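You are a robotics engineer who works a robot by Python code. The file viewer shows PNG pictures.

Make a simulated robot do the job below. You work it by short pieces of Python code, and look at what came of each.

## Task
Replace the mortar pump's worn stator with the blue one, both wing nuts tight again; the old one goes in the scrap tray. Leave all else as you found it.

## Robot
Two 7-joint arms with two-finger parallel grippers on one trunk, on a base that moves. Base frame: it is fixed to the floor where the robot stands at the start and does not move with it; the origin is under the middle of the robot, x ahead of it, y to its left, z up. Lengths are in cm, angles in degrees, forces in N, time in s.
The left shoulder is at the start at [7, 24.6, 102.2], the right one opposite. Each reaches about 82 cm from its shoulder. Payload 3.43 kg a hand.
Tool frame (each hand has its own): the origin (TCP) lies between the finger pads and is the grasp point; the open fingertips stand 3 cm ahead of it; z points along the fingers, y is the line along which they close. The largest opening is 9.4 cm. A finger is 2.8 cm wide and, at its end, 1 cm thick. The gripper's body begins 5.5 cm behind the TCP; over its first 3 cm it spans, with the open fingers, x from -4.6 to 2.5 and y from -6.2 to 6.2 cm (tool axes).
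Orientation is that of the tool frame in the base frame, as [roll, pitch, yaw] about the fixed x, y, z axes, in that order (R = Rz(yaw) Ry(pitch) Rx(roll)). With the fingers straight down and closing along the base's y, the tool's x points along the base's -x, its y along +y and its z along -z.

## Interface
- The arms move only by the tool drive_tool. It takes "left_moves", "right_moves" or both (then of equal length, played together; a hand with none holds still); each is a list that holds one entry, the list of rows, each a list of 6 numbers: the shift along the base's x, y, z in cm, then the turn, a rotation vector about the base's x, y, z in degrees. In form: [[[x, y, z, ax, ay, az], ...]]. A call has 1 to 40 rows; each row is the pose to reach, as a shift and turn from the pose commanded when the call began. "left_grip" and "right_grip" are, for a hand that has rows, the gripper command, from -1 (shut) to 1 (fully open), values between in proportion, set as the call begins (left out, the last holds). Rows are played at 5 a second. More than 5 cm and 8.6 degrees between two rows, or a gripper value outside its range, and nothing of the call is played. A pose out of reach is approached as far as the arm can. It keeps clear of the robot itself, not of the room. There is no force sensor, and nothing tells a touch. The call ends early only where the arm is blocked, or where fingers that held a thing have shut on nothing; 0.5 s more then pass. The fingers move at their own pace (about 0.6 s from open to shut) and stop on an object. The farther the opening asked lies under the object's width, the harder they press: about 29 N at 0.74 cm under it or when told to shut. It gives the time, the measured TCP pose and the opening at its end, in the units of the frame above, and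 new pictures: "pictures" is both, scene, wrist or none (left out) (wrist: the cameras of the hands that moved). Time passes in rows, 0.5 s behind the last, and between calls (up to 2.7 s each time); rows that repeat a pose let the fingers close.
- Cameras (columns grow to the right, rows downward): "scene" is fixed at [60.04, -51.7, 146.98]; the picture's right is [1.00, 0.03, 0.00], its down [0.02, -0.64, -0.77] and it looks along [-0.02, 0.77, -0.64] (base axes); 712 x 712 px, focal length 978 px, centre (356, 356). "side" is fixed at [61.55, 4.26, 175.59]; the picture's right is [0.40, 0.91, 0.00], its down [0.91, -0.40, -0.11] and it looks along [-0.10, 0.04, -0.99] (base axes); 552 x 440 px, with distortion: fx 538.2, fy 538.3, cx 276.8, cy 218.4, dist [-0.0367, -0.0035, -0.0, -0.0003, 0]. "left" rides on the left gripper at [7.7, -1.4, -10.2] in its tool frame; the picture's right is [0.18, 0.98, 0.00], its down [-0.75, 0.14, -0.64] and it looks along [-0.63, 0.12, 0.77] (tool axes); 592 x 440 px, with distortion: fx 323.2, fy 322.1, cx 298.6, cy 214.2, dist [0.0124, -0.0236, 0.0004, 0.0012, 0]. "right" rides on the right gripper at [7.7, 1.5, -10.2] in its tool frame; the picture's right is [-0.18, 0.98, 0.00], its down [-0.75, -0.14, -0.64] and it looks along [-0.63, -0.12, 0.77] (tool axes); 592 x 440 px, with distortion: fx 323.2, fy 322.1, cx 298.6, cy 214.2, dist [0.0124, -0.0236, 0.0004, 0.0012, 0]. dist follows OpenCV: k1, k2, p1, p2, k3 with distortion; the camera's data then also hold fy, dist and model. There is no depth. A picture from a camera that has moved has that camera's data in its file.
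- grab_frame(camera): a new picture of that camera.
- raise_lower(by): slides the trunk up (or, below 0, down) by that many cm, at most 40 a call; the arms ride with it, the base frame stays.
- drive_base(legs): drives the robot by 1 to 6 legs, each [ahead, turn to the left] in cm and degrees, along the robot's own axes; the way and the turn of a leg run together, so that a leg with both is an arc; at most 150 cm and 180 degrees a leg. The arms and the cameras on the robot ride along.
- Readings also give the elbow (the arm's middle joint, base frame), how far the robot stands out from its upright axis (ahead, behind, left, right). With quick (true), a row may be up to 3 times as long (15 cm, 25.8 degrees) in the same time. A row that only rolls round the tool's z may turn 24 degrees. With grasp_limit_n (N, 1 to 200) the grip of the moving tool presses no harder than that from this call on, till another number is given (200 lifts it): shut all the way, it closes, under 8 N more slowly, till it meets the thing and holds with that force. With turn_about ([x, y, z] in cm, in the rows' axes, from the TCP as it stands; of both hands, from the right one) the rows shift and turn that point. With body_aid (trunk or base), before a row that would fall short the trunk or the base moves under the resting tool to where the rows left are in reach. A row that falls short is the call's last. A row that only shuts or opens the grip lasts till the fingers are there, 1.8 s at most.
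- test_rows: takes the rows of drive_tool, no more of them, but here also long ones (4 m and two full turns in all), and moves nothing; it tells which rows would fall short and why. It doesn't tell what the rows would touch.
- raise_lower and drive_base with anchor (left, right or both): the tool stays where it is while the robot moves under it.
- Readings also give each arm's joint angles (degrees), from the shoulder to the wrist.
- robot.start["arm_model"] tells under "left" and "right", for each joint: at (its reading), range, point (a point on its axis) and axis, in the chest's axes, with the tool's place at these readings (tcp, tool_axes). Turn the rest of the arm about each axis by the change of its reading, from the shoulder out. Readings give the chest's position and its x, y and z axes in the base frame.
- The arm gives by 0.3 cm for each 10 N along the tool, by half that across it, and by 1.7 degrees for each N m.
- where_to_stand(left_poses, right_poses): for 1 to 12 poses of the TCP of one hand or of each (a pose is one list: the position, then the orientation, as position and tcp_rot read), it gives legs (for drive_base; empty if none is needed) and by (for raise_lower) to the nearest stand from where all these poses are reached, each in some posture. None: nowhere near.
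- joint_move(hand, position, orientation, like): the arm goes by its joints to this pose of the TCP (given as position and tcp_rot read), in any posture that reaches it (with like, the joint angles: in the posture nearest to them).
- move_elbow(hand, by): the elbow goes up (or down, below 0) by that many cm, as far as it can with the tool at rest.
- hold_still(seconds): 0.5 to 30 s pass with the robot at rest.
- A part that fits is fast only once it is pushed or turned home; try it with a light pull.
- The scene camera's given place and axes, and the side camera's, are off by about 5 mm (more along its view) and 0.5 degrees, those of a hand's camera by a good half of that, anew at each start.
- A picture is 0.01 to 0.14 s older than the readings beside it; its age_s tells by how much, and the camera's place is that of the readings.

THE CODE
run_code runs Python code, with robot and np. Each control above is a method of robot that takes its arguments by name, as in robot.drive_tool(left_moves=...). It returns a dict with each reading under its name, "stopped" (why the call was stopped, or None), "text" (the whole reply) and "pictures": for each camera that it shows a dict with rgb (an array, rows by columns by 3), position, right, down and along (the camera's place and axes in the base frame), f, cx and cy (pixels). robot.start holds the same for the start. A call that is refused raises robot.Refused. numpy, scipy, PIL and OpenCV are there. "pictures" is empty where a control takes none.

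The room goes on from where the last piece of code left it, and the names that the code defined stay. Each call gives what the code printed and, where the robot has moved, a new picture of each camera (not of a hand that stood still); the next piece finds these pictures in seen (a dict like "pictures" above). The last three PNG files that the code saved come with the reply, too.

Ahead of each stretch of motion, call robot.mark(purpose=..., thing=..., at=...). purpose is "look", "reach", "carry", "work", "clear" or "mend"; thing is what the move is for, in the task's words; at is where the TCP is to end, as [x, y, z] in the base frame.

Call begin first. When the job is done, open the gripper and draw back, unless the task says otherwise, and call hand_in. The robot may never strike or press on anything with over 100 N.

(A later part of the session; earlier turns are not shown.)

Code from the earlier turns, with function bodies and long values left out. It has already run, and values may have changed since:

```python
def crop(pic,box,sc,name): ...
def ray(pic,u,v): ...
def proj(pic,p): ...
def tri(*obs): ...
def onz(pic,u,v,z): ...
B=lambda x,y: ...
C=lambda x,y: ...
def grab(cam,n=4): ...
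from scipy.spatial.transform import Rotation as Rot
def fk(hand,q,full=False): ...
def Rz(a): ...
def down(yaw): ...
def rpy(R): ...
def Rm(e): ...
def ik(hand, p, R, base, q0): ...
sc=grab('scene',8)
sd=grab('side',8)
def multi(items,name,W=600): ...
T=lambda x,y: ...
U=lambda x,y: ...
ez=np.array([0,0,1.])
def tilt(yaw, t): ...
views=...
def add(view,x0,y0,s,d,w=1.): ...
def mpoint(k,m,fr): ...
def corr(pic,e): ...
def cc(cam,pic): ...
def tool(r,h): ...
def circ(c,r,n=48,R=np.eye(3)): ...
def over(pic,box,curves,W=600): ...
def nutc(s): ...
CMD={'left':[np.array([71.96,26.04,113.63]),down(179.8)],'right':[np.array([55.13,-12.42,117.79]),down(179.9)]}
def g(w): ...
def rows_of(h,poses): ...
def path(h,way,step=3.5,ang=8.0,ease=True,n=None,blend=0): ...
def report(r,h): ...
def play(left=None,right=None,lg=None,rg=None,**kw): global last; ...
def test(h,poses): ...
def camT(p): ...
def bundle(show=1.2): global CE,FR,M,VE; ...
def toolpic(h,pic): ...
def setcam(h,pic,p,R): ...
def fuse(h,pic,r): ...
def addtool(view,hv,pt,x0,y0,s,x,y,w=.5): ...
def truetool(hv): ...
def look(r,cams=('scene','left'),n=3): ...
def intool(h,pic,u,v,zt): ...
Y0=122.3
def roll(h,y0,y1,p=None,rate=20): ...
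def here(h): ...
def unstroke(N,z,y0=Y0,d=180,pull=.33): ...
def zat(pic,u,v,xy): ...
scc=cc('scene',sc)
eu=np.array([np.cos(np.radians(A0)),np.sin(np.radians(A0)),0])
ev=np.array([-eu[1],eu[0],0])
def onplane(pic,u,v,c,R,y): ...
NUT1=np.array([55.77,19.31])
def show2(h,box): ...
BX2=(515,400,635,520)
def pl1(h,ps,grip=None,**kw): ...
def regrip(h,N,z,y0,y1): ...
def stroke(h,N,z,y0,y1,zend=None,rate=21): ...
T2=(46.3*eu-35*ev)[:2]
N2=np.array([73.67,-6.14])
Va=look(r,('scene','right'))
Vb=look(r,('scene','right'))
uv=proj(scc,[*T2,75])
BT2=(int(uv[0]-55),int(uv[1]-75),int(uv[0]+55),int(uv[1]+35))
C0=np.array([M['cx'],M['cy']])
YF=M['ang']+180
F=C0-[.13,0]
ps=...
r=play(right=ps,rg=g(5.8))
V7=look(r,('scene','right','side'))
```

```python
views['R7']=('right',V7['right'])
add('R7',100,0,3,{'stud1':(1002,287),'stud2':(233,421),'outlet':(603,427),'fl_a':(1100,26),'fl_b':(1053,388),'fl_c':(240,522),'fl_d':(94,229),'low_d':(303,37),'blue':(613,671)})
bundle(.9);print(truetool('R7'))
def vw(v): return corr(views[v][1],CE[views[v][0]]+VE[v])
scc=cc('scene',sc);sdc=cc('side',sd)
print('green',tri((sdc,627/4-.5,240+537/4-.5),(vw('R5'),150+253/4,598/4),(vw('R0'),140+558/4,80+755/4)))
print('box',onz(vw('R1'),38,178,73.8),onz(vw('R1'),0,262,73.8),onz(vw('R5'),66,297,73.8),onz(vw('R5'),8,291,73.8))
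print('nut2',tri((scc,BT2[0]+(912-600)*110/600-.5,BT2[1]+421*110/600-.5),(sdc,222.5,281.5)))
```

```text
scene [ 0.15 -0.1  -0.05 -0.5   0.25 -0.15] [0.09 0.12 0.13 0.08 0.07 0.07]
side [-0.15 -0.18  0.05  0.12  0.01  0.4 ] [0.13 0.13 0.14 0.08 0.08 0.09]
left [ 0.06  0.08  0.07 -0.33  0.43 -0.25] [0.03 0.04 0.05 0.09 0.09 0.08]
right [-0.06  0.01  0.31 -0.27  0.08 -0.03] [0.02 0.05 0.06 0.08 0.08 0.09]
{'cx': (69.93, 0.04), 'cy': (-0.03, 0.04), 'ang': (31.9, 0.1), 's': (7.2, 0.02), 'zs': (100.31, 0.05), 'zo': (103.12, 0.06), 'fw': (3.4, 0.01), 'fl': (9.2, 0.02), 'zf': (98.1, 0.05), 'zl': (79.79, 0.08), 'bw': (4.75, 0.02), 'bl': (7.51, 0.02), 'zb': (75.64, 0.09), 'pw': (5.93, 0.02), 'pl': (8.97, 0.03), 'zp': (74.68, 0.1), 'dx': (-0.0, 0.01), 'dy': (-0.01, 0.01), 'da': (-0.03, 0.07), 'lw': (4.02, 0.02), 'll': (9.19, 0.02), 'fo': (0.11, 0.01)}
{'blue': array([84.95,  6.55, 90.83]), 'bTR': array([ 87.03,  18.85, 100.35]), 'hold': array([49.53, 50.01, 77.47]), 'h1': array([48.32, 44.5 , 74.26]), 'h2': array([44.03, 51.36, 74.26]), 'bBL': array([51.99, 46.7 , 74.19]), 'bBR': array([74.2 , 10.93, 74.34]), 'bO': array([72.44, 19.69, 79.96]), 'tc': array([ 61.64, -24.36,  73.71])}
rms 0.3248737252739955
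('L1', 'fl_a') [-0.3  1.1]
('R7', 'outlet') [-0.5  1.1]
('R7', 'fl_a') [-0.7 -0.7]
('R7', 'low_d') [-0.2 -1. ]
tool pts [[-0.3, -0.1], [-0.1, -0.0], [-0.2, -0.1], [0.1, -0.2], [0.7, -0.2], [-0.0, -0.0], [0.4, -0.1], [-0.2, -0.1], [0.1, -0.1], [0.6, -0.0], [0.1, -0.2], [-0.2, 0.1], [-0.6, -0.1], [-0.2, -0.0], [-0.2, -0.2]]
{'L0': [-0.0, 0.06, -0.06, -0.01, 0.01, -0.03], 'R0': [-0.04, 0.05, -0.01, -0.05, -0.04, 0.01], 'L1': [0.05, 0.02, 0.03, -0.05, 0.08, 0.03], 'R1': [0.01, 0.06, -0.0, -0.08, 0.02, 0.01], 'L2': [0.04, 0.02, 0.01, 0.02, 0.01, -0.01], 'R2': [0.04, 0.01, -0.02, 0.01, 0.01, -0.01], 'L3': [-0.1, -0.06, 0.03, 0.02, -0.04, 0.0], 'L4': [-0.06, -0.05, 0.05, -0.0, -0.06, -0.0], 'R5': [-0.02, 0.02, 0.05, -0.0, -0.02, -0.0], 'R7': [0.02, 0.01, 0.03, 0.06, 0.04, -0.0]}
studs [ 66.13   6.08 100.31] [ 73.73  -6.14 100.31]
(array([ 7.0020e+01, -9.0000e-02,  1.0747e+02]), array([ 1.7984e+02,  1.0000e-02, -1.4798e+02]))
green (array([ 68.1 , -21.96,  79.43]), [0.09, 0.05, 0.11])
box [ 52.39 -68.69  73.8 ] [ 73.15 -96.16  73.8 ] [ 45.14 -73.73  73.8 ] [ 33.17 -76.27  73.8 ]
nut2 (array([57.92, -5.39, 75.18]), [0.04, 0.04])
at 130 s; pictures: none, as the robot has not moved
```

```python
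NUT2=np.array([57.92,-5.39]);C0=np.array([M['cx'],M['cy']]);F=np.array([69.74,0.04]);YF=211.9
r=play(right=path('right',[([*F,101.7],down(YF))],step=2));Va=look(r,('scene','right'))
robot.mark(purpose='carry',thing='top flange',at=[62,-36,91])
r=play(right=[here('right')],rg=-1);VF0=look(r,('scene','right'))
r=play(right=[([*F,z],down(YF)) for z in (102,102.6,103.4,104.4,105.4,106)]);VF1=look(r,('scene','right','side'))
multi([(VF0['right'],(60,0,540,300)),(VF1['right'],(60,0,540,300)),(VF0['scene'],(390,260,660,530)),(VF1['scene'],(390,260,660,530))],'a.png')
```

```text
right t 131.4 cmd [6.974e+01 4.000e-02 1.017e+02] err [ 0.13 -0.11 -0.1 ] [ 0.24 -0.2   0.3 ] yaw -147.8 gap 5.79 q [120.8, 13.0, 64.6, 89.6, -32.6, -88.9, 59.3] chest z 114.2
right fused [ 69.93   0.   101.63] [ 179.95    0.27 -147.84]
right t 132.4 cmd [6.974e+01 4.000e-02 1.017e+02] err [ 0.11 -0.15 -0.11] [ 0.19 -0.12 -0.1 ] yaw -148.2 gap 3.77 q [121.0, 12.9, 64.4, 89.7, -32.6, -88.7, 59.6] chest z 114.2
right fused [ 6.987e+01 -6.000e-02  1.016e+02] [ 179.96    0.18 -148.25]
right t 134.6 cmd [6.974e+01 4.000e-02 1.060e+02] err [0.13 0.07 0.04] [ 0.14 -0.03 -0.1 ] yaw -148.2 gap 3.77 q [124.3, 13.1, 66.9, 87.4, -26.8, -95.2, 60.8] chest z 114.35
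right fused [6.9870e+01 8.0000e-02 1.0607e+02] [ 1.7993e+02  7.0000e-02 -1.4818e+02]
at 135 s; pictures: scene, right, side, a.png
```

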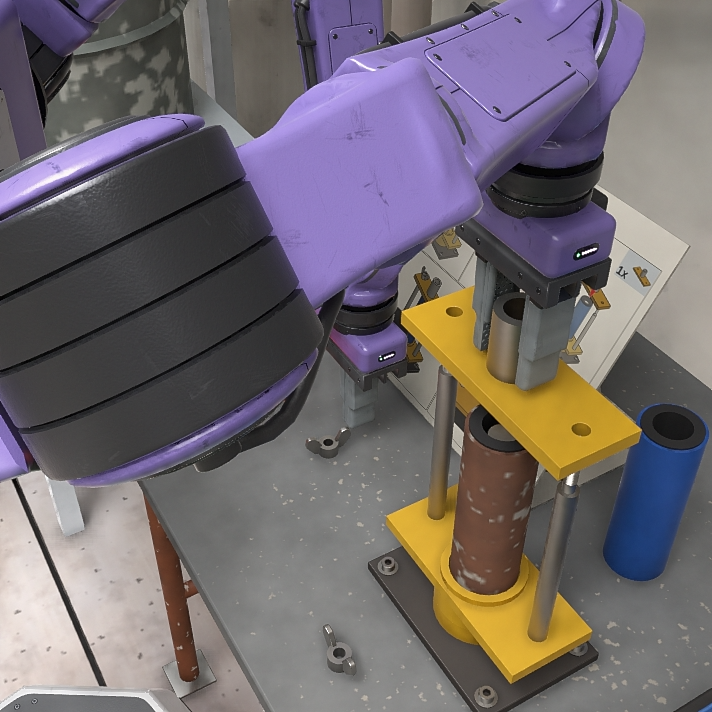

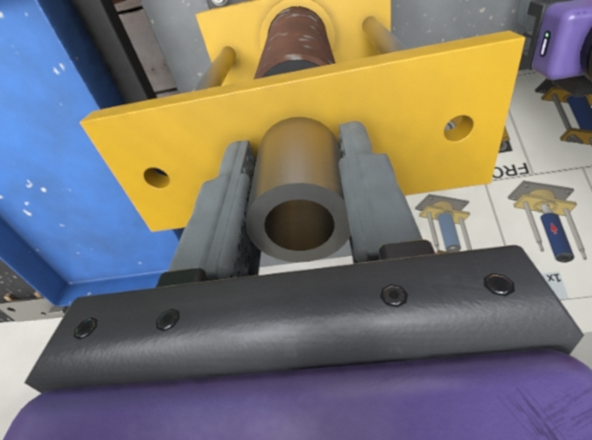

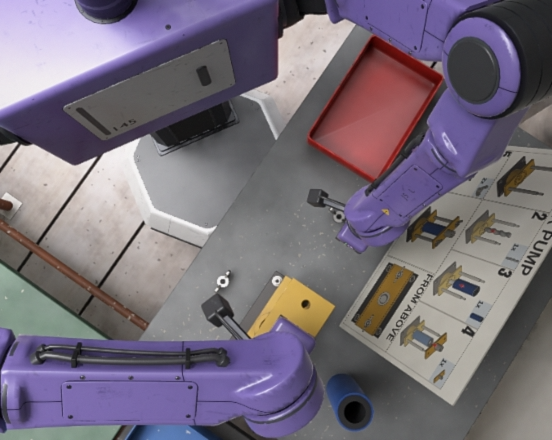

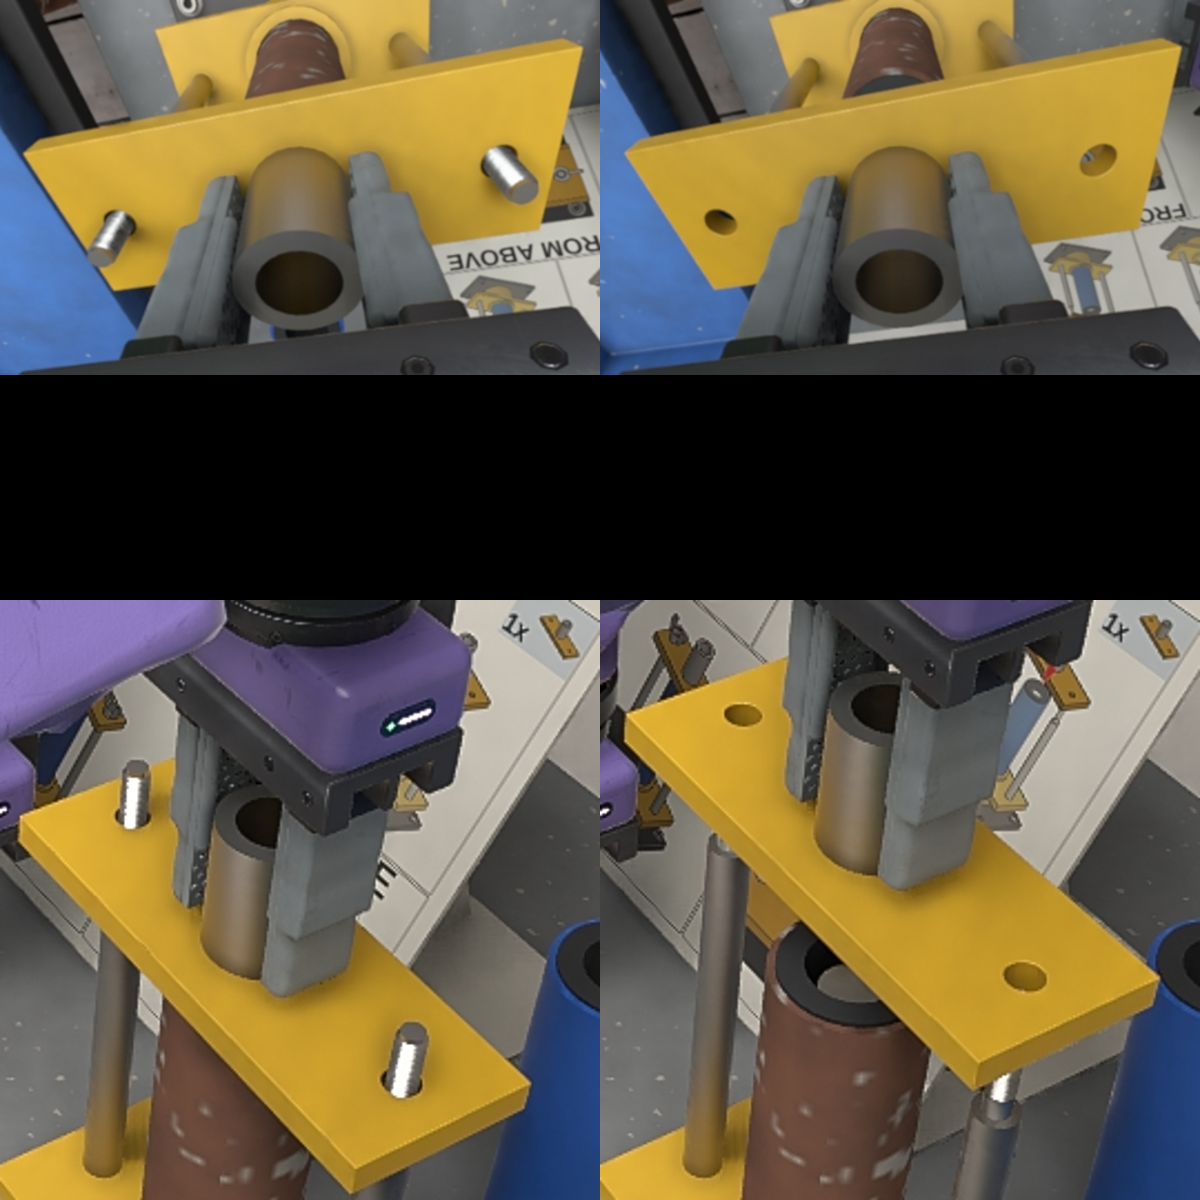

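```python
PK=np.array([62,-36,91.])
ps=path('right',[([69,-1,108.5],down(YF)),([64,-16,106],down(YF)),(PK,down(YF))],step=3,blend=1.5)
test('right',ps)
r=play(right=ps);VF2=look(r,('scene','right','side'),6)
multi([(VF2['scene'],(420,320,610,510)),(VF2['side'],(230,290,330,400)),(VF1['right'],(60,0,540,300)),(VF2['right'],(60,0,540,300))],'a.png')
```

```text
every row is in reach
right t 139.0 cmd [ 62. -36.  91.] err [ 0.18 -0.07 -0.08] [ 0.22  0.02 -0.1 ] yaw -148.2 gap 3.77 q [128.3, 83.8, 43.1, 122.2, -62.3, -96.3, 34.0] chest z 114.43
right fused [ 62.06 -36.11  90.91] [ 1.7984e+02  1.0000e-01 -1.4819e+02]
at 139 s; pictures: scene, right, side, a.png
```

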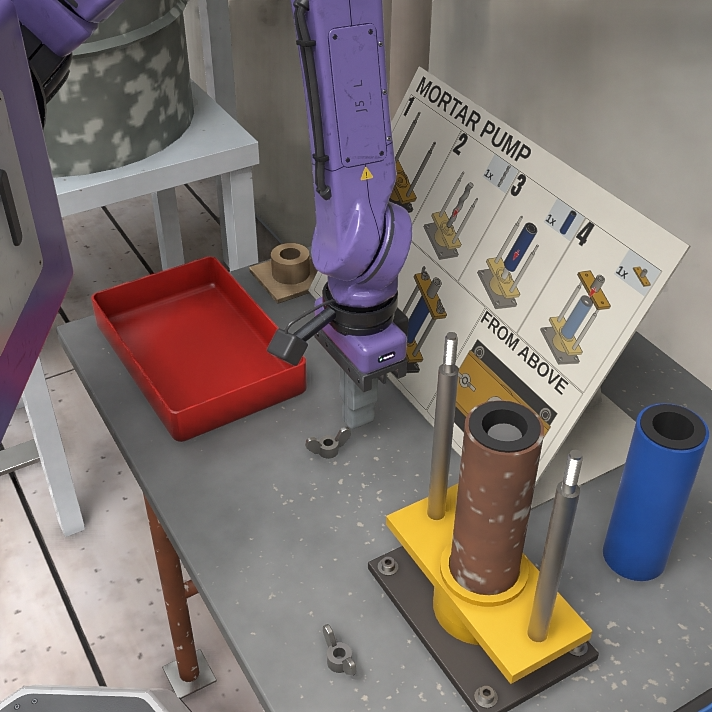

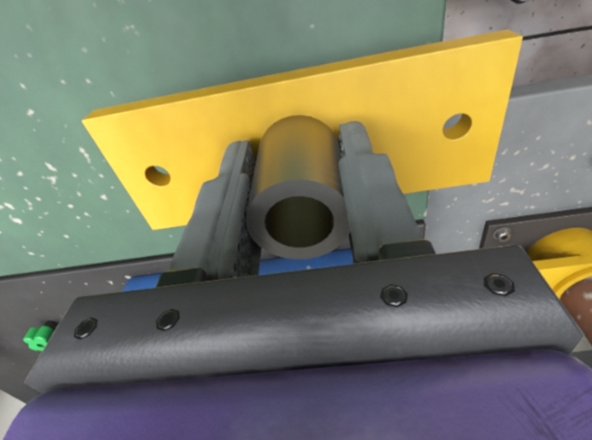

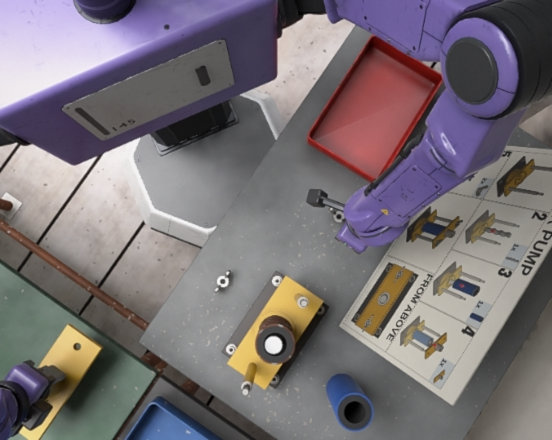

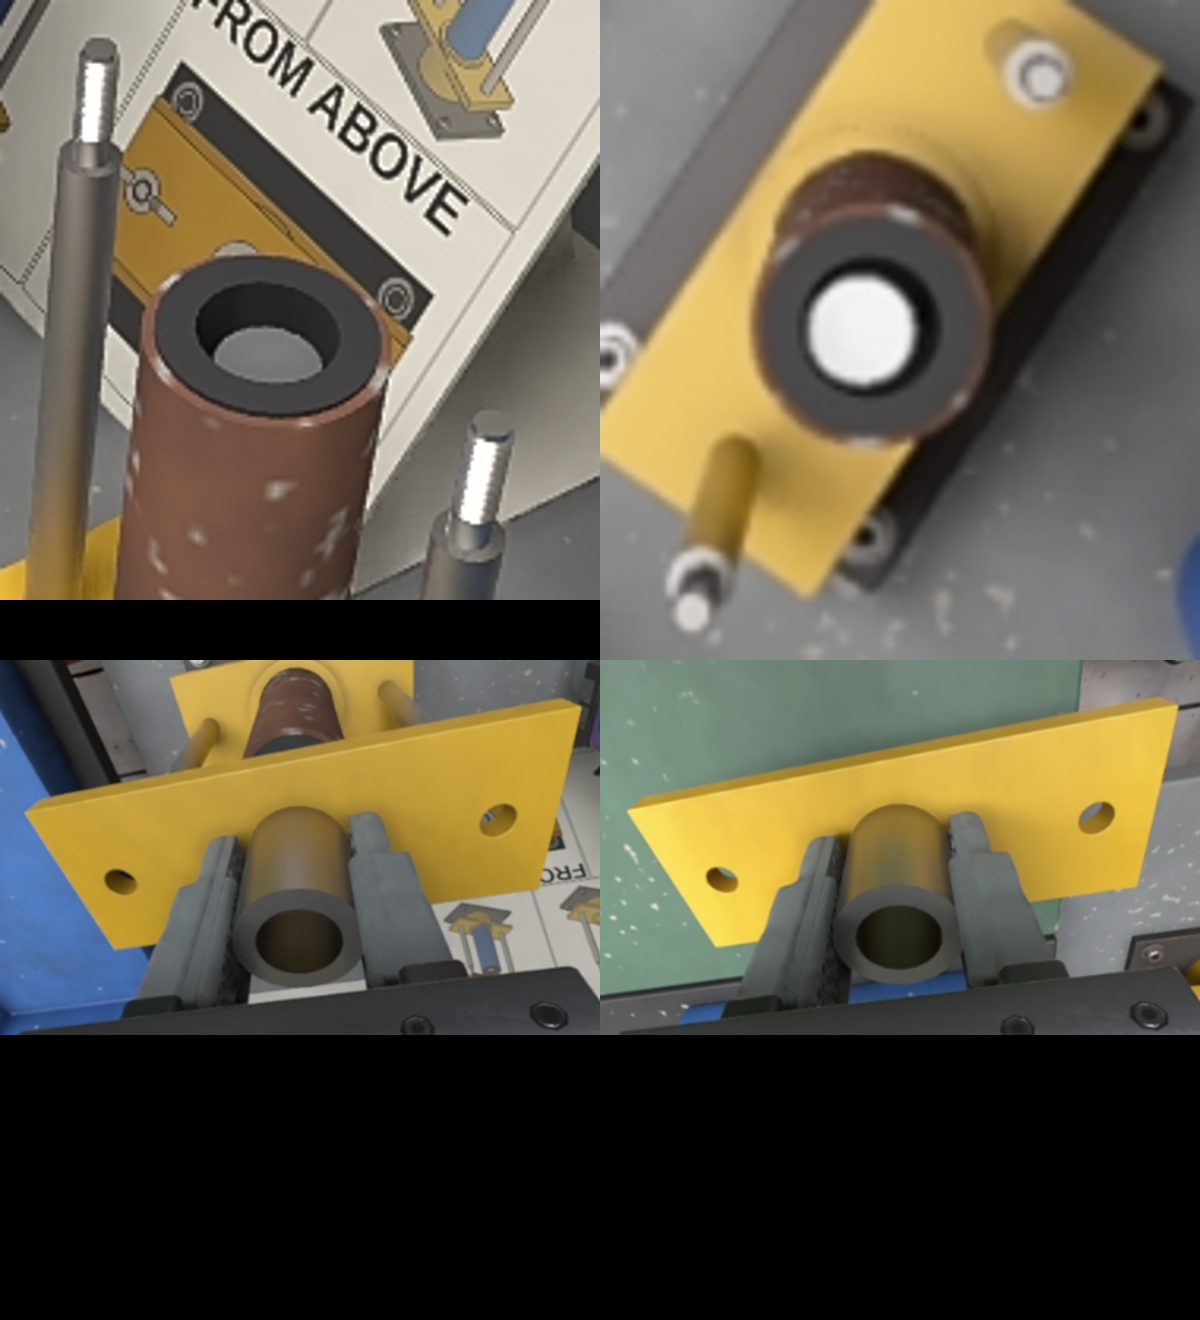

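```python
robot.mark(purpose='carry',thing='top flange',at=[62,-36,84.3])
r=play(right=[([62,-36,z],down(YF)) for z in (89.5,87.3,85.6,84.7,84.3)]);VF3=look(r,('right','side'))
scc=cc('scene',VF2['scene']);sdc=cc('side',VF2['side'])
print('old top',tri((scc,420+268*190/600-.5,320+331*190/600-.5),(sdc,230+271/6-.5,290+326/6-.5)))
print('rotor top',tri((scc,420+269*190/600-.5,320+364*190/600-.5),(sdc,230+262/6-.5,290+330/6-.5)))
crop(VF2['side'],(295,25,455,195),6,'a.png')
multi([(VF2['right'],(60,0,540,300)),(VF3['right'],(60,0,540,300))],'b.png')
for nm,a,b in [('n',(497,770),(307.5,140.5)),('e',(1020,562),(375.5,181.5)),('f',(645,146),(442,78)),('w',(168,305),(374,35.5))]:
    print(nm,tri((scc,50+a[0]/4-.5,220+a[1]/4-.5),(sdc,*b)))
```

```text
right t 140.3 cmd [ 62.  -36.   84.3] err [ 0.31 -0.02  0.6 ] [ 0.19 -0.12  0.  ] yaw -148.1 gap 3.79 q [117.8, 80.2, 42.3, 119.0, -72.2, -82.9, 29.6] chest z 114.37
right fused [ 62.17 -36.13  84.88] [ 179.97    0.19 -148.1 ]
old top (array([ 6.993e+01, -6.000e-02,  9.699e+01]), [0.02, 0.02])
rotor top (array([70.01, -0.34, 96.19]), [0.01, 0.01])
n (array([40.55, 19.53, 78.66]), [0.33, 0.33])
e (array([52.96, 27.6 , 79.05]), [0.02, 0.02])
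f (array([40.12, 47.76, 78.32]), [0.12, 0.12])
w (array([27.12, 39.83, 77.81]), [0.13, 0.13])
at 140 s; pictures: scene, right, side, a.png, b.png
```

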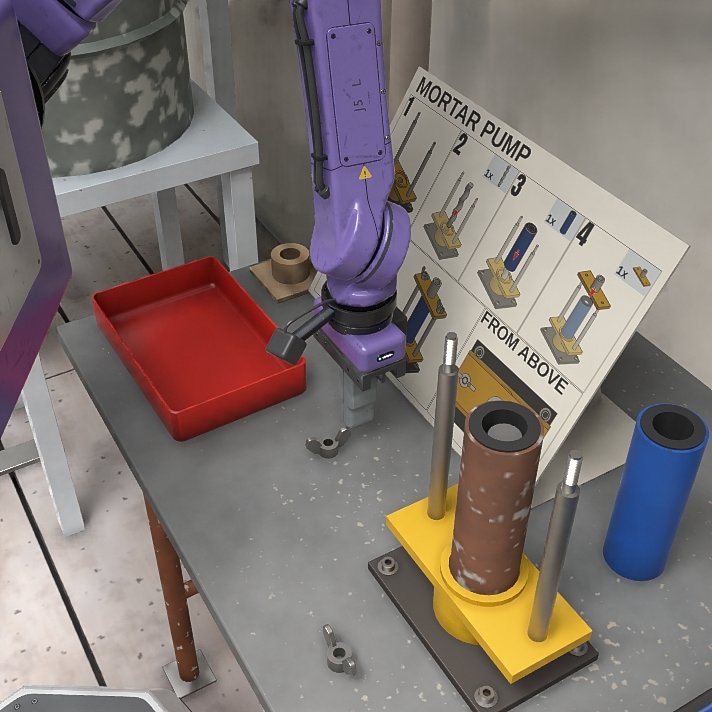

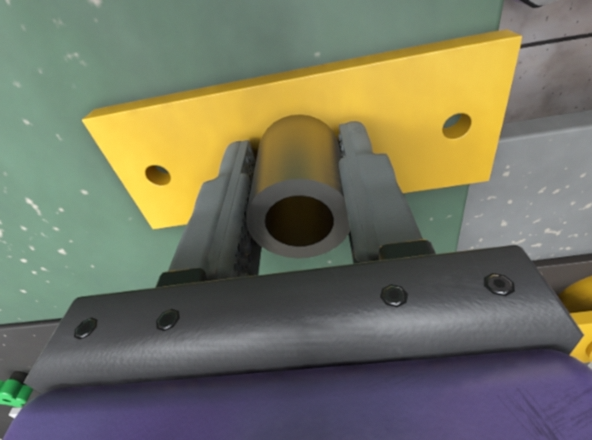

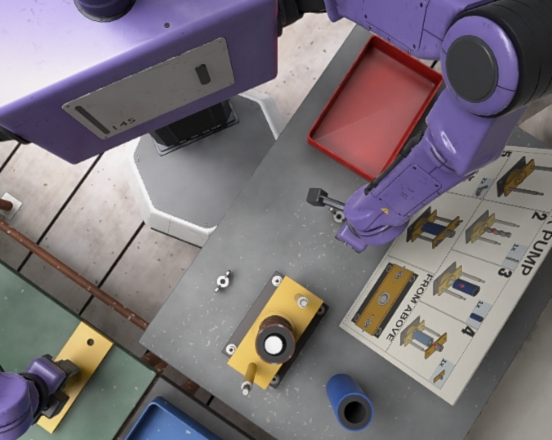

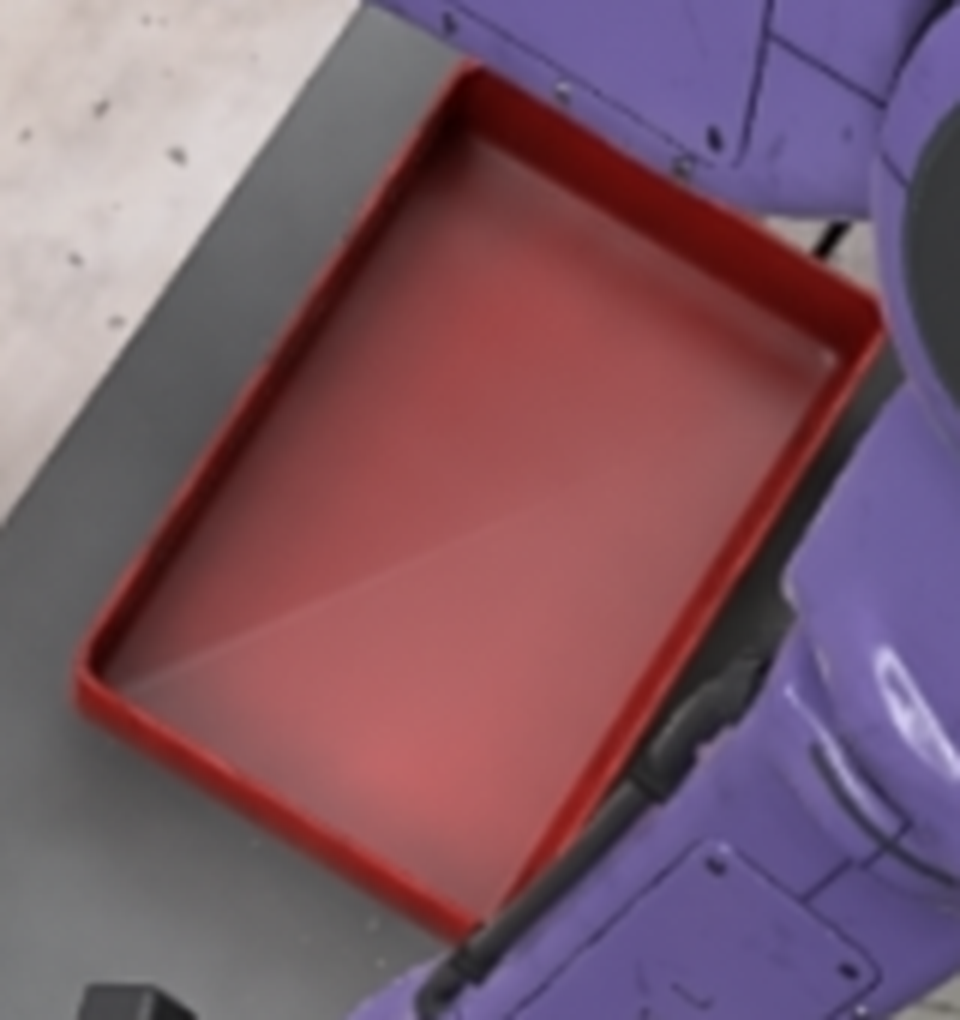

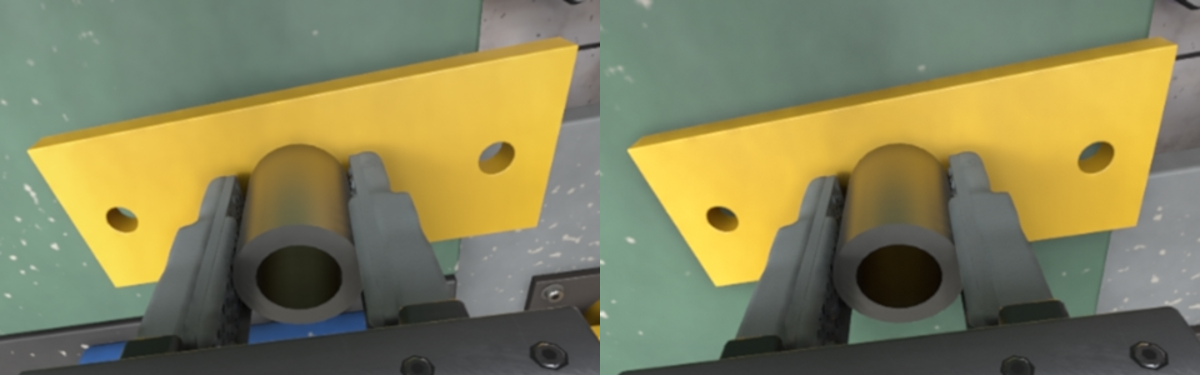

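```python
r=play(right=[([62,-36,84.85],down(YF))])
TR=np.array([40.1,33.7]);ZT=73.8
def cand(yaw,t,zg,lay_yaw,lay_t,d=0.6):
    R=tilt(yaw,t);a=R[:,2];ah=a*[1,1,0];ah/=np.linalg.norm(ah)
    G=np.array([*C0,zg])-d*a
    Rl=tilt(lay_yaw,lay_t);cen=R.T@(np.array([*C0,88.4])-G)
    L=np.array([*TR,ZT+.3+2.85])-Rl@cen
    print('axis when laid',(Rl@R.T@ez).round(2),'G',G.round(1),'L',L.round(1))
    return R,G,G-8*ah+[0,0,2],Rl,L
def slerp(Ra,Rb,t): return Rot.from_rotvec(t*Rot.from_matrix(Rb@Ra.T).as_rotvec()).as_matrix()@Ra
for nm,args in [('A',(205,60,91.5,122,-30)),('A2',(200,50,92,122,-40)),('A3',(205,75,91,122,-15))]:
    R,G,pre,Rl,L=cand(*args);print(nm)
    way=[([57,19,88],down(210)),([55,5,95],slerp(down(210),R,.5)),(pre,R),(G,R),(G+[0,0,10],R),(G+[0,0,19],R),(G+[0,0,19]-8*eu,R),([52,12,102],slerp(R,Rl,.4)),([46,26,92],slerp(R,Rl,.8)),(L+[0,0,7],Rl),(L,Rl)]
    test('left',way)
for nm,args in [('B',(28,-65,91,-58,25))]:
    R,G,pre,Rl,L=cand(*args);print(nm)
    way=[([57,19,88],down(190)),([55,5,95],tilt(100,-20)),(pre,R),(G,R),(G+[0,0,10],R),(G+[0,0,19],R),(G+[0,0,19]-8*eu,R),([52,12,102],slerp(R,Rl,.4)),([46,26,92],slerp(R,Rl,.8)),(L+[0,0,7],Rl),(L,Rl)]
    test('left',way)
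print('top');test('left',[([58,19,104],down(170)),([*C0,106],down(122)),([*C0,95],down(122)),([*C0,116],down(122)),([55,15,112],down(150)),([46,27,98],down(150)),([46,27,89],down(150))])
```

```text
right t 141.0 cmd [ 62.   -36.    84.85] err [ 0.15 -0.15  0.07] [ 0.14 -0.03 -0.1 ] yaw -148.2 gap 3.79 q [118.1, 80.5, 42.2, 119.4, -72.2, -83.3, 30.0] chest z 114.22
axis when laid [ 0.53 -0.85  0.  ] G [69.5 -0.2 91.8] L [41.9 30.8 77.5]
A
left hand would fall short: row 3, 4, 8, 9, 10, 11 (row 3: the arm would meet the robot's body; short by 6.3 cm and 17.0 degrees; another posture of the arm reaches the last pose; with body_aid the robot looks for a place from which the rows are in reach)
axis when laid [ 0.53 -0.85 -0.  ] G [69.5 -0.2 92.4] L [42.2 30.3 77.4]
A2
left hand would fall short: row 8, 9, 10, 11 (row 8: joint 4 at its end (1 is at the shoulder); short by 0.7 cm and 1.0 degrees; another posture of the arm reaches the last pose; with body_aid the robot looks for a place from which the rows are in reach)
axis when laid [ 0.53 -0.85 -0.  ] G [69.4 -0.3 91.2] L [41.6 31.4 77.5]
A3
left hand would fall short: row 3, 4, 5, 6, 7, 8, 9, 10, 11 (row 3: the arm would meet the robot's body; short by 11.3 cm and 38.0 degrees; the last pose is in reach with the trunk moved by 5.0 cm; with body_aid the robot looks for a place from which the rows are in reach)
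axis when laid [ 0.53 -0.85 -0.  ] G [69.5 -0.3 91.3] L [41.6 31.3 77.5]
B
left hand would fall short: row 8, 9, 10, 11 (row 8: joint 4 at its end (1 is at the shoulder); short by 5.2 cm and 12.0 degrees; another posture of the arm reaches the last pose; with body_aid the robot looks for a place from which the rows are in reach)
top
left hand would fall short: row 6, 7 (row 6: joint 4 at its end (1 is at the shoulder); short by 11.4 cm and 0.0 degrees; the last pose is in reach with the trunk moved by -25.0 cm; with body_aid the robot looks for a place from which the rows are in reach)
at 141 s; pictures: scene, side
```

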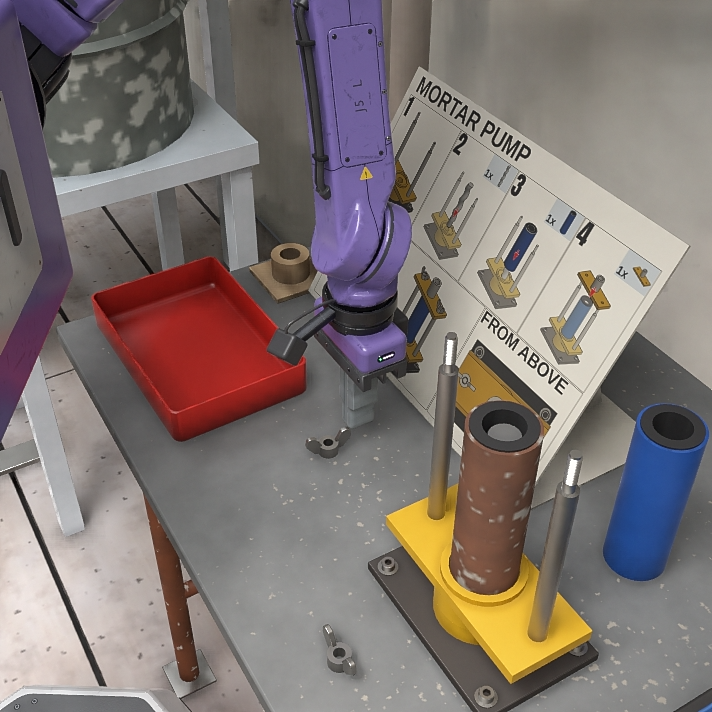

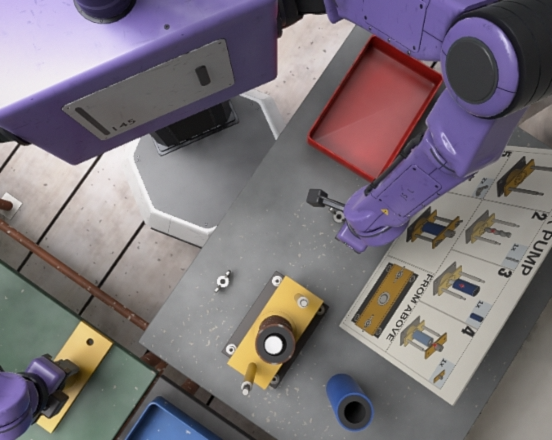

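```python
SH=np.array([28.7,24.5,114.2])
for j4 in (144,140,12):
    pts=fk('left',[130,0,0,j4,0,-40,0],True)[2];print(j4,np.linalg.norm(pts[5]-pts[1]).round(1))
def boxp(x,y,z,n=5): return np.array(np.meshgrid(np.linspace(*x,n),np.linspace(*y,n),np.linspace(*z,n))).reshape(3,-1).T
def handpts(gap,h='left'):
    w=gap/2;cy=-1.4 if h=='left' else 1.5
    A=[boxp((-1.4,1.4),(s*w,s*(w+1)),(0,3.1),4) for s in(1,-1)]+[boxp((-1.4,1.4),(s*w,s*(w+1.5)),(-5.5,0)) for s in(1,-1)]
    A+=[boxp((-2.5,2.5),(-6.2,6.2),(-12,-5.5),8),boxp((-4.9,-2.5),(-2.5,2.5),(-12,-5.5)),boxp((6,10.5),(cy-2,cy+2),(-13.5,-9))]
    A+=[circ([0,0,z],4.2,16) for z in(-12,-14,-16)]+[circ([0,0,z],6.5,16) for z in(-18,-21,-24)]
    return np.vstack(A)
s1=mpoint('stud1',M,FR);s2=mpoint('stud2',M,FR)
bn=np.cross(FR['bBL']-FR['bBR'],FR['bTR']-FR['bBR']);bn/=np.linalg.norm(bn)
b1=(FR['bBL']-FR['bBR']);b2=(FR['bTR']-FR['bBR'])
def dcyl(Q,c,r,z1):
    a=np.linalg.norm(Q[:,:2]-c[:2],axis=1)-r;b=Q[:,2]-z1
    return np.where((a<0)&(b<0),np.maximum(a,b),np.hypot(np.maximum(a,0),np.maximum(b,0))).min()
def dists(Q):
    q=Q-FR['bBR'];cl=np.outer(np.clip(q@b1/(b1@b1),0,1),b1)+np.outer(np.clip(q@b2/(b2@b2),0,1),b2)
    t=np.abs((Q-[*TR,0])@Rz(32.5));e=t[:,:2]-[7.75,12.1];dw=np.where((e>0).any(1),np.linalg.norm(np.maximum(e,0),axis=1),-e.max(1))
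    f=np.abs((Q-[*C0,0])@Rz(31.9))-[4.1,9.2,80.4]
    return dict(rod1=dcyl(Q,s1,.85,100.3),rod2=dcyl(Q,s2,.85,100.3),rotor=dcyl(Q,C0,1.6,96.2),blue=dcyl(Q,FR['blue'],2.85,90.9),board=np.linalg.norm(q-cl,axis=1).min(),tray=np.hypot(dw,np.maximum(Q[:,2]-78.7,0)).min()-.15,table=Q[:,2].min()-ZT,low=np.linalg.norm(np.maximum(f,0),axis=1).min(),nut1=dcyl(Q,NUT1,2.5,76.7),chest=np.linalg.norm(np.maximum(np.c_[Q[:,0]-38,np.abs(Q[:,1])-19,84-Q[:,2]],0),axis=1).min())
def clear(ps,pts,h='left'):
    D=[dists(p+pts@R.T) for p,R in ps]
    print({k:(round(float(min(d[k] for d in D)),1),int(np.argmin([d[k] for d in D]))) for k in D[0]})
    if h=='left': w=[np.linalg.norm(p-19*R[:,2]-SH) for p,R in ps];print('wrist dist',round(min(w),1),round(max(w),1))
def chain(h,segs):
    sv=CMD[h];out=[]
    for way,kw in segs:
        ps=path(h,way,**kw);out.append(ps);CMD[h]=list(ps[-1])
    CMD[h]=sv;return out
R,G,pre,Rl,L=cand(202,50,91,140,-40,d=.5);L=L+1.0*ev+.4*eu;RG=R
pre=G-7.5*RG[:,2]
segs=chain('left',[([([58.3,19,86],down(211)),([57,6,95],slerp(down(210),RG,.45)),(pre-2*eu+[0,0,.5]+1*ev,slerp(down(210),RG,.92)),(pre,RG)],dict(blend=1.5)),
 ([(G,RG)],dict(step=2)),([(G+[0,0,22],RG)],dict(step=3)),
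 ([([62,14,109],slerp(RG,Rl,.35)),([53,25,95],slerp(RG,Rl,.8)),(L+[2.5,0,6.5],Rl),(L+[0,0,3],Rl),(L,Rl)],dict(step=3,blend=1))])
stp=np.vstack([circ([*C0,z],2.85,16) for z in np.linspace(79.8,97,8)]);stp=(stp-G)@RG
print([len(s) for s in segs])
clear(segs[0],handpts(7.6));clear(segs[1],handpts(7.6));clear(segs[2],handpts(5.7));clear(segs[3],handpts(6.8));clear(segs[3],stp)
test('left',segs[0]+segs[1]+segs[2])
test('left',segs[0][::3]+[segs[0][-1],segs[1][-1],segs[2][-1]]+segs[3])
```

```text
144 25.3
140 27.2
12 62.7
axis when laid [ 0.77 -0.64  0.  ] G [69.6 -0.2 91.3] L [42.3 31.8 77.3]
[11, 5, 9, 21]
{'rod1': (2.0, 10), 'rod2': (3.8, 10), 'rotor': (3.2, 10), 'blue': (17.2, 10), 'board': (8.2, 0), 'tray': (4.2, 0), 'table': (5.0, 0), 'low': (7.3, 3), 'nut1': (2.3, 0), 'chest': (3.5, 8)}
wrist dist 29.4 39.5
{'rod1': (0.9, 3), 'rod2': (1.1, 4), 'rotor': (1.4, 4), 'blue': (11.0, 4), 'board': (13.3, 4), 'tray': (28.7, 4), 'table': (14.5, 4), 'low': (7.9, 4), 'nut1': (20.7, 4), 'chest': (5.3, 0)}
wrist dist 39.8 42.1
{'rod1': (1.1, 0), 'rod2': (2.0, 0), 'rotor': (1.3, 0), 'blue': (10.9, 0), 'board': (14.3, 0), 'tray': (29.5, 0), 'table': (15.8, 0), 'low': (9.2, 0), 'nut1': (22.2, 0), 'chest': (10.0, 0)}
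wrist dist 40.7 42.3
{'rod1': (5.7, 4), 'rod2': (10.0, 0), 'rotor': (11.5, 3), 'blue': (22.1, 3), 'board': (9.8, 20), 'tray': (0.8, 20), 'table': (0.3, 20), 'low': (17.7, 20), 'nut1': (8.3, 20), 'chest': (7.1, 19)}
wrist dist 29.0 41.1
{'rod1': (-0.3, 2), 'rod2': (5.5, 0), 'rotor': (4.4, 1), 'blue': (15.4, 0), 'board': (11.4, 20), 'tray': (1.8, 18), 'table': (0.3, 20), 'low': (18.4, 3), 'nut1': (9.6, 16), 'chest': (8.8, 10)}
wrist dist 29.0 41.1
every row is in reach
every row is in reach
at 141 s; pictures: scene, side
```

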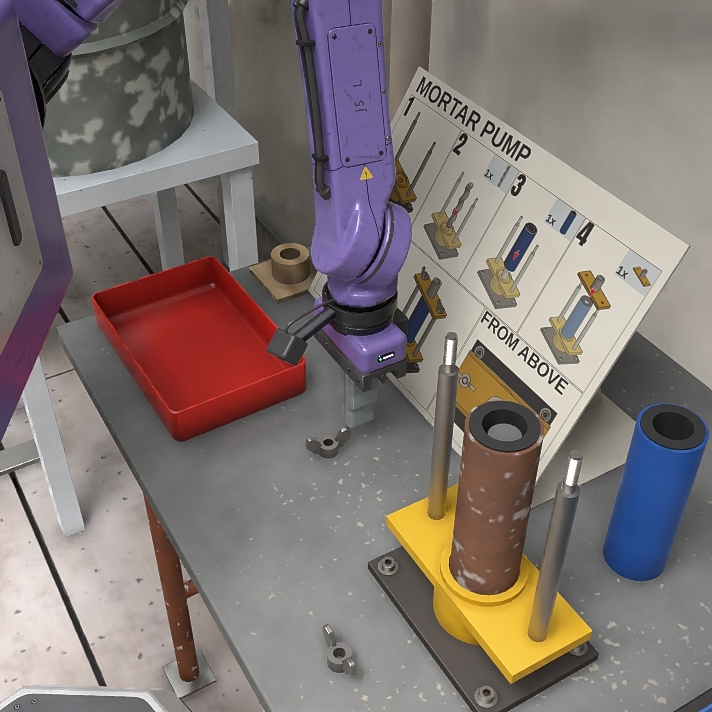

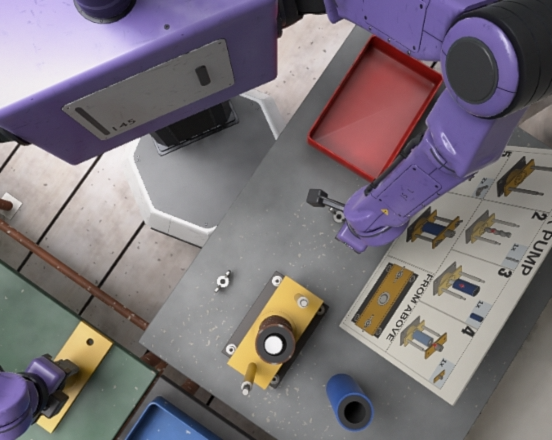

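```python
robot.mark(purpose='reach',thing='worn stator',at=G.tolist())
r=play(left=segs[0],lg=g(7.6));Va=look(r,('scene','left','side','right'))
pl=cc('left',Va['left'])
multi([over(pl,(100,0,500,300),[circ([*C0,97],2.85),circ([*C0,80.4],3.7),circ([*s1[:2],79.8],.85),circ([*s2[:2],79.8],.85),circ([*C0,88],2.85)]),(Va['scene'],(300,330,640,640))],'a.png')
```

```text
left t 145.3 cmd [64.25 -2.32 96.14] err [ 0.21 -0.22  0.07] [-0.1   0.07  0.02] yaw -157.9 gap 7.64 q [136.3, -14.1, 54.9, 112.8, -70.0, -85.4, 166.7] chest z 114.19
left fused [64.43 -2.48 96.18] [-179.94   50.   -157.91]
right fused [ 62.24 -35.97  84.95] [ 1.7996e+02  7.0000e-02 -1.4817e+02]
at 145 s; pictures: scene, left, side, a.png
```

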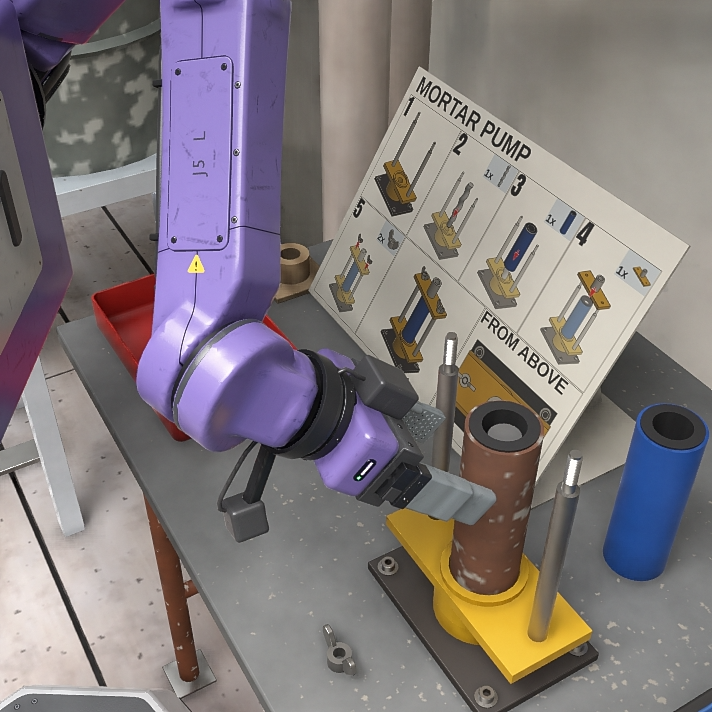

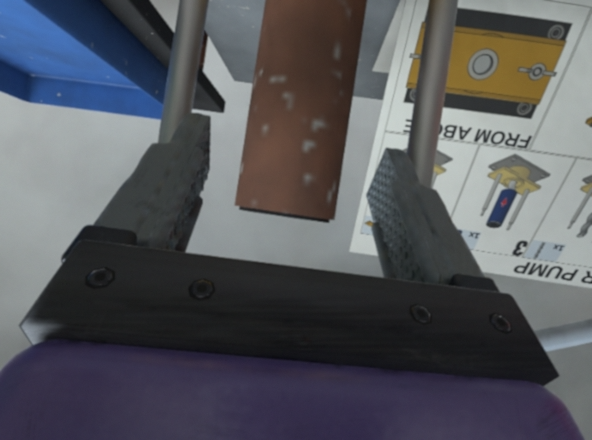

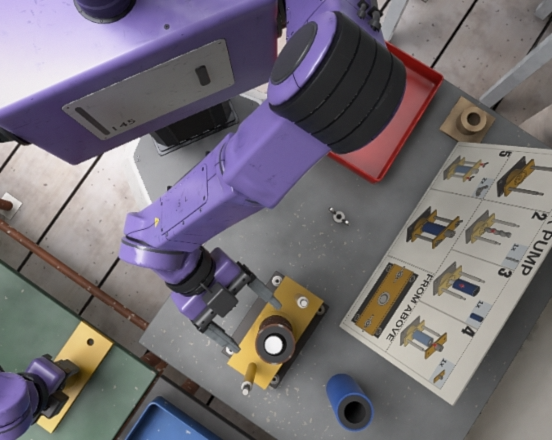

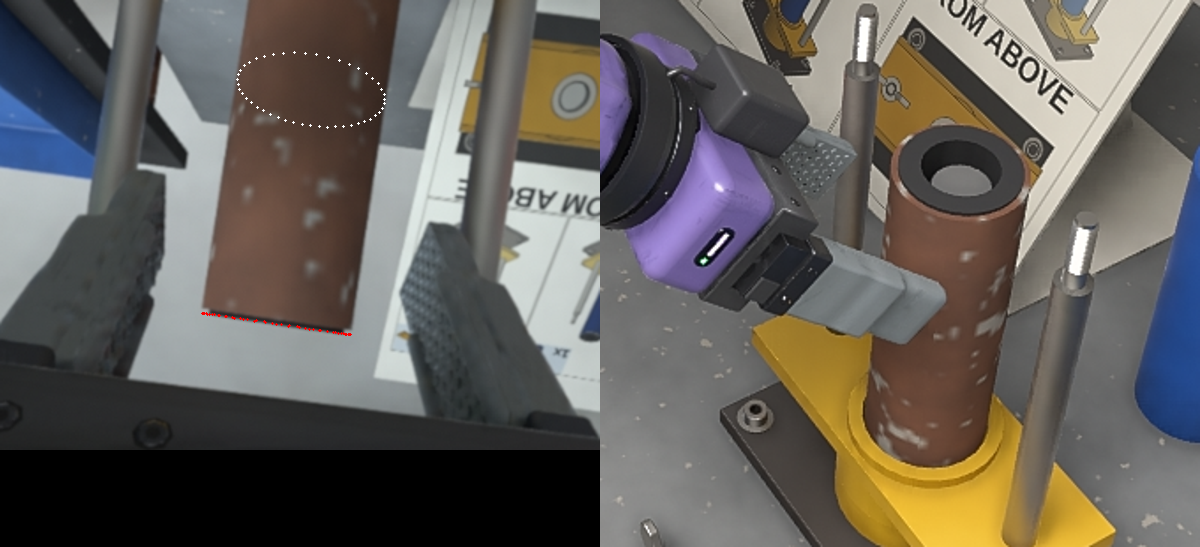

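```python
R,G,_,Rl,L=cand(202,50,92.5,140,-40,d=.5);L=L+1.3*ev+.3*eu
OL=np.array([.18,-.16,.05]);Gc=G-OL
stp=np.vstack([circ([*C0,z],2.85,16) for z in np.linspace(79.8,97,8)]);stp=(stp-G)@RG;print(stp[:,2].min())
r=play(left=path('left',[(Gc,RG)],step=2));Va=look(r)
robot.mark(purpose='work',thing='worn stator',at=(G+[0,0,19]).tolist())
r=play(left=[here('left')]+[(Gc+[0,0,z],RG) for z in (.3,.8,1.5,2.3,3)],lg=-1);Vb=look(r,('scene','left','side'))
multi([(Va['left'],(100,0,500,300)),(Vb['left'],(100,0,500,300)),(Va['scene'],(330,330,640,640)),(Vb['scene'],(330,330,640,640))],'a.png')
```

```text
axis when laid [ 0.77 -0.64  0.  ] G [69.6 -0.2 92.8] L [43.5 30.9 77.3]
-4.542602787785567
left t 146.7 cmd [ 6.940e+01 -1.000e-02  9.277e+01] err [-0.1   0.14  0.14] [-0.1   0.07  0.02] yaw -157.9 gap 7.64 q [129.7, -12.2, 46.7, 108.7, -79.9, -80.1, 163.8] chest z 114.23
left fused [6.937e+01 6.000e-02 9.284e+01] [ 179.99   49.92 -157.98]
left t 148.9 cmd [ 6.940e+01 -1.000e-02  9.577e+01] err [ 0.15  0.2  -0.11] [ 0.01  0.33 -0.05] yaw -158.2 gap 6.1 q [132.9, -9.1, 49.2, 110.1, -77.1, -81.3, 160.4] chest z 114.22
left fused [69.57  0.19 95.61] [ 179.78   49.73 -158.2 ]
at 149 s; pictures: scene, left, side, a.png
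```

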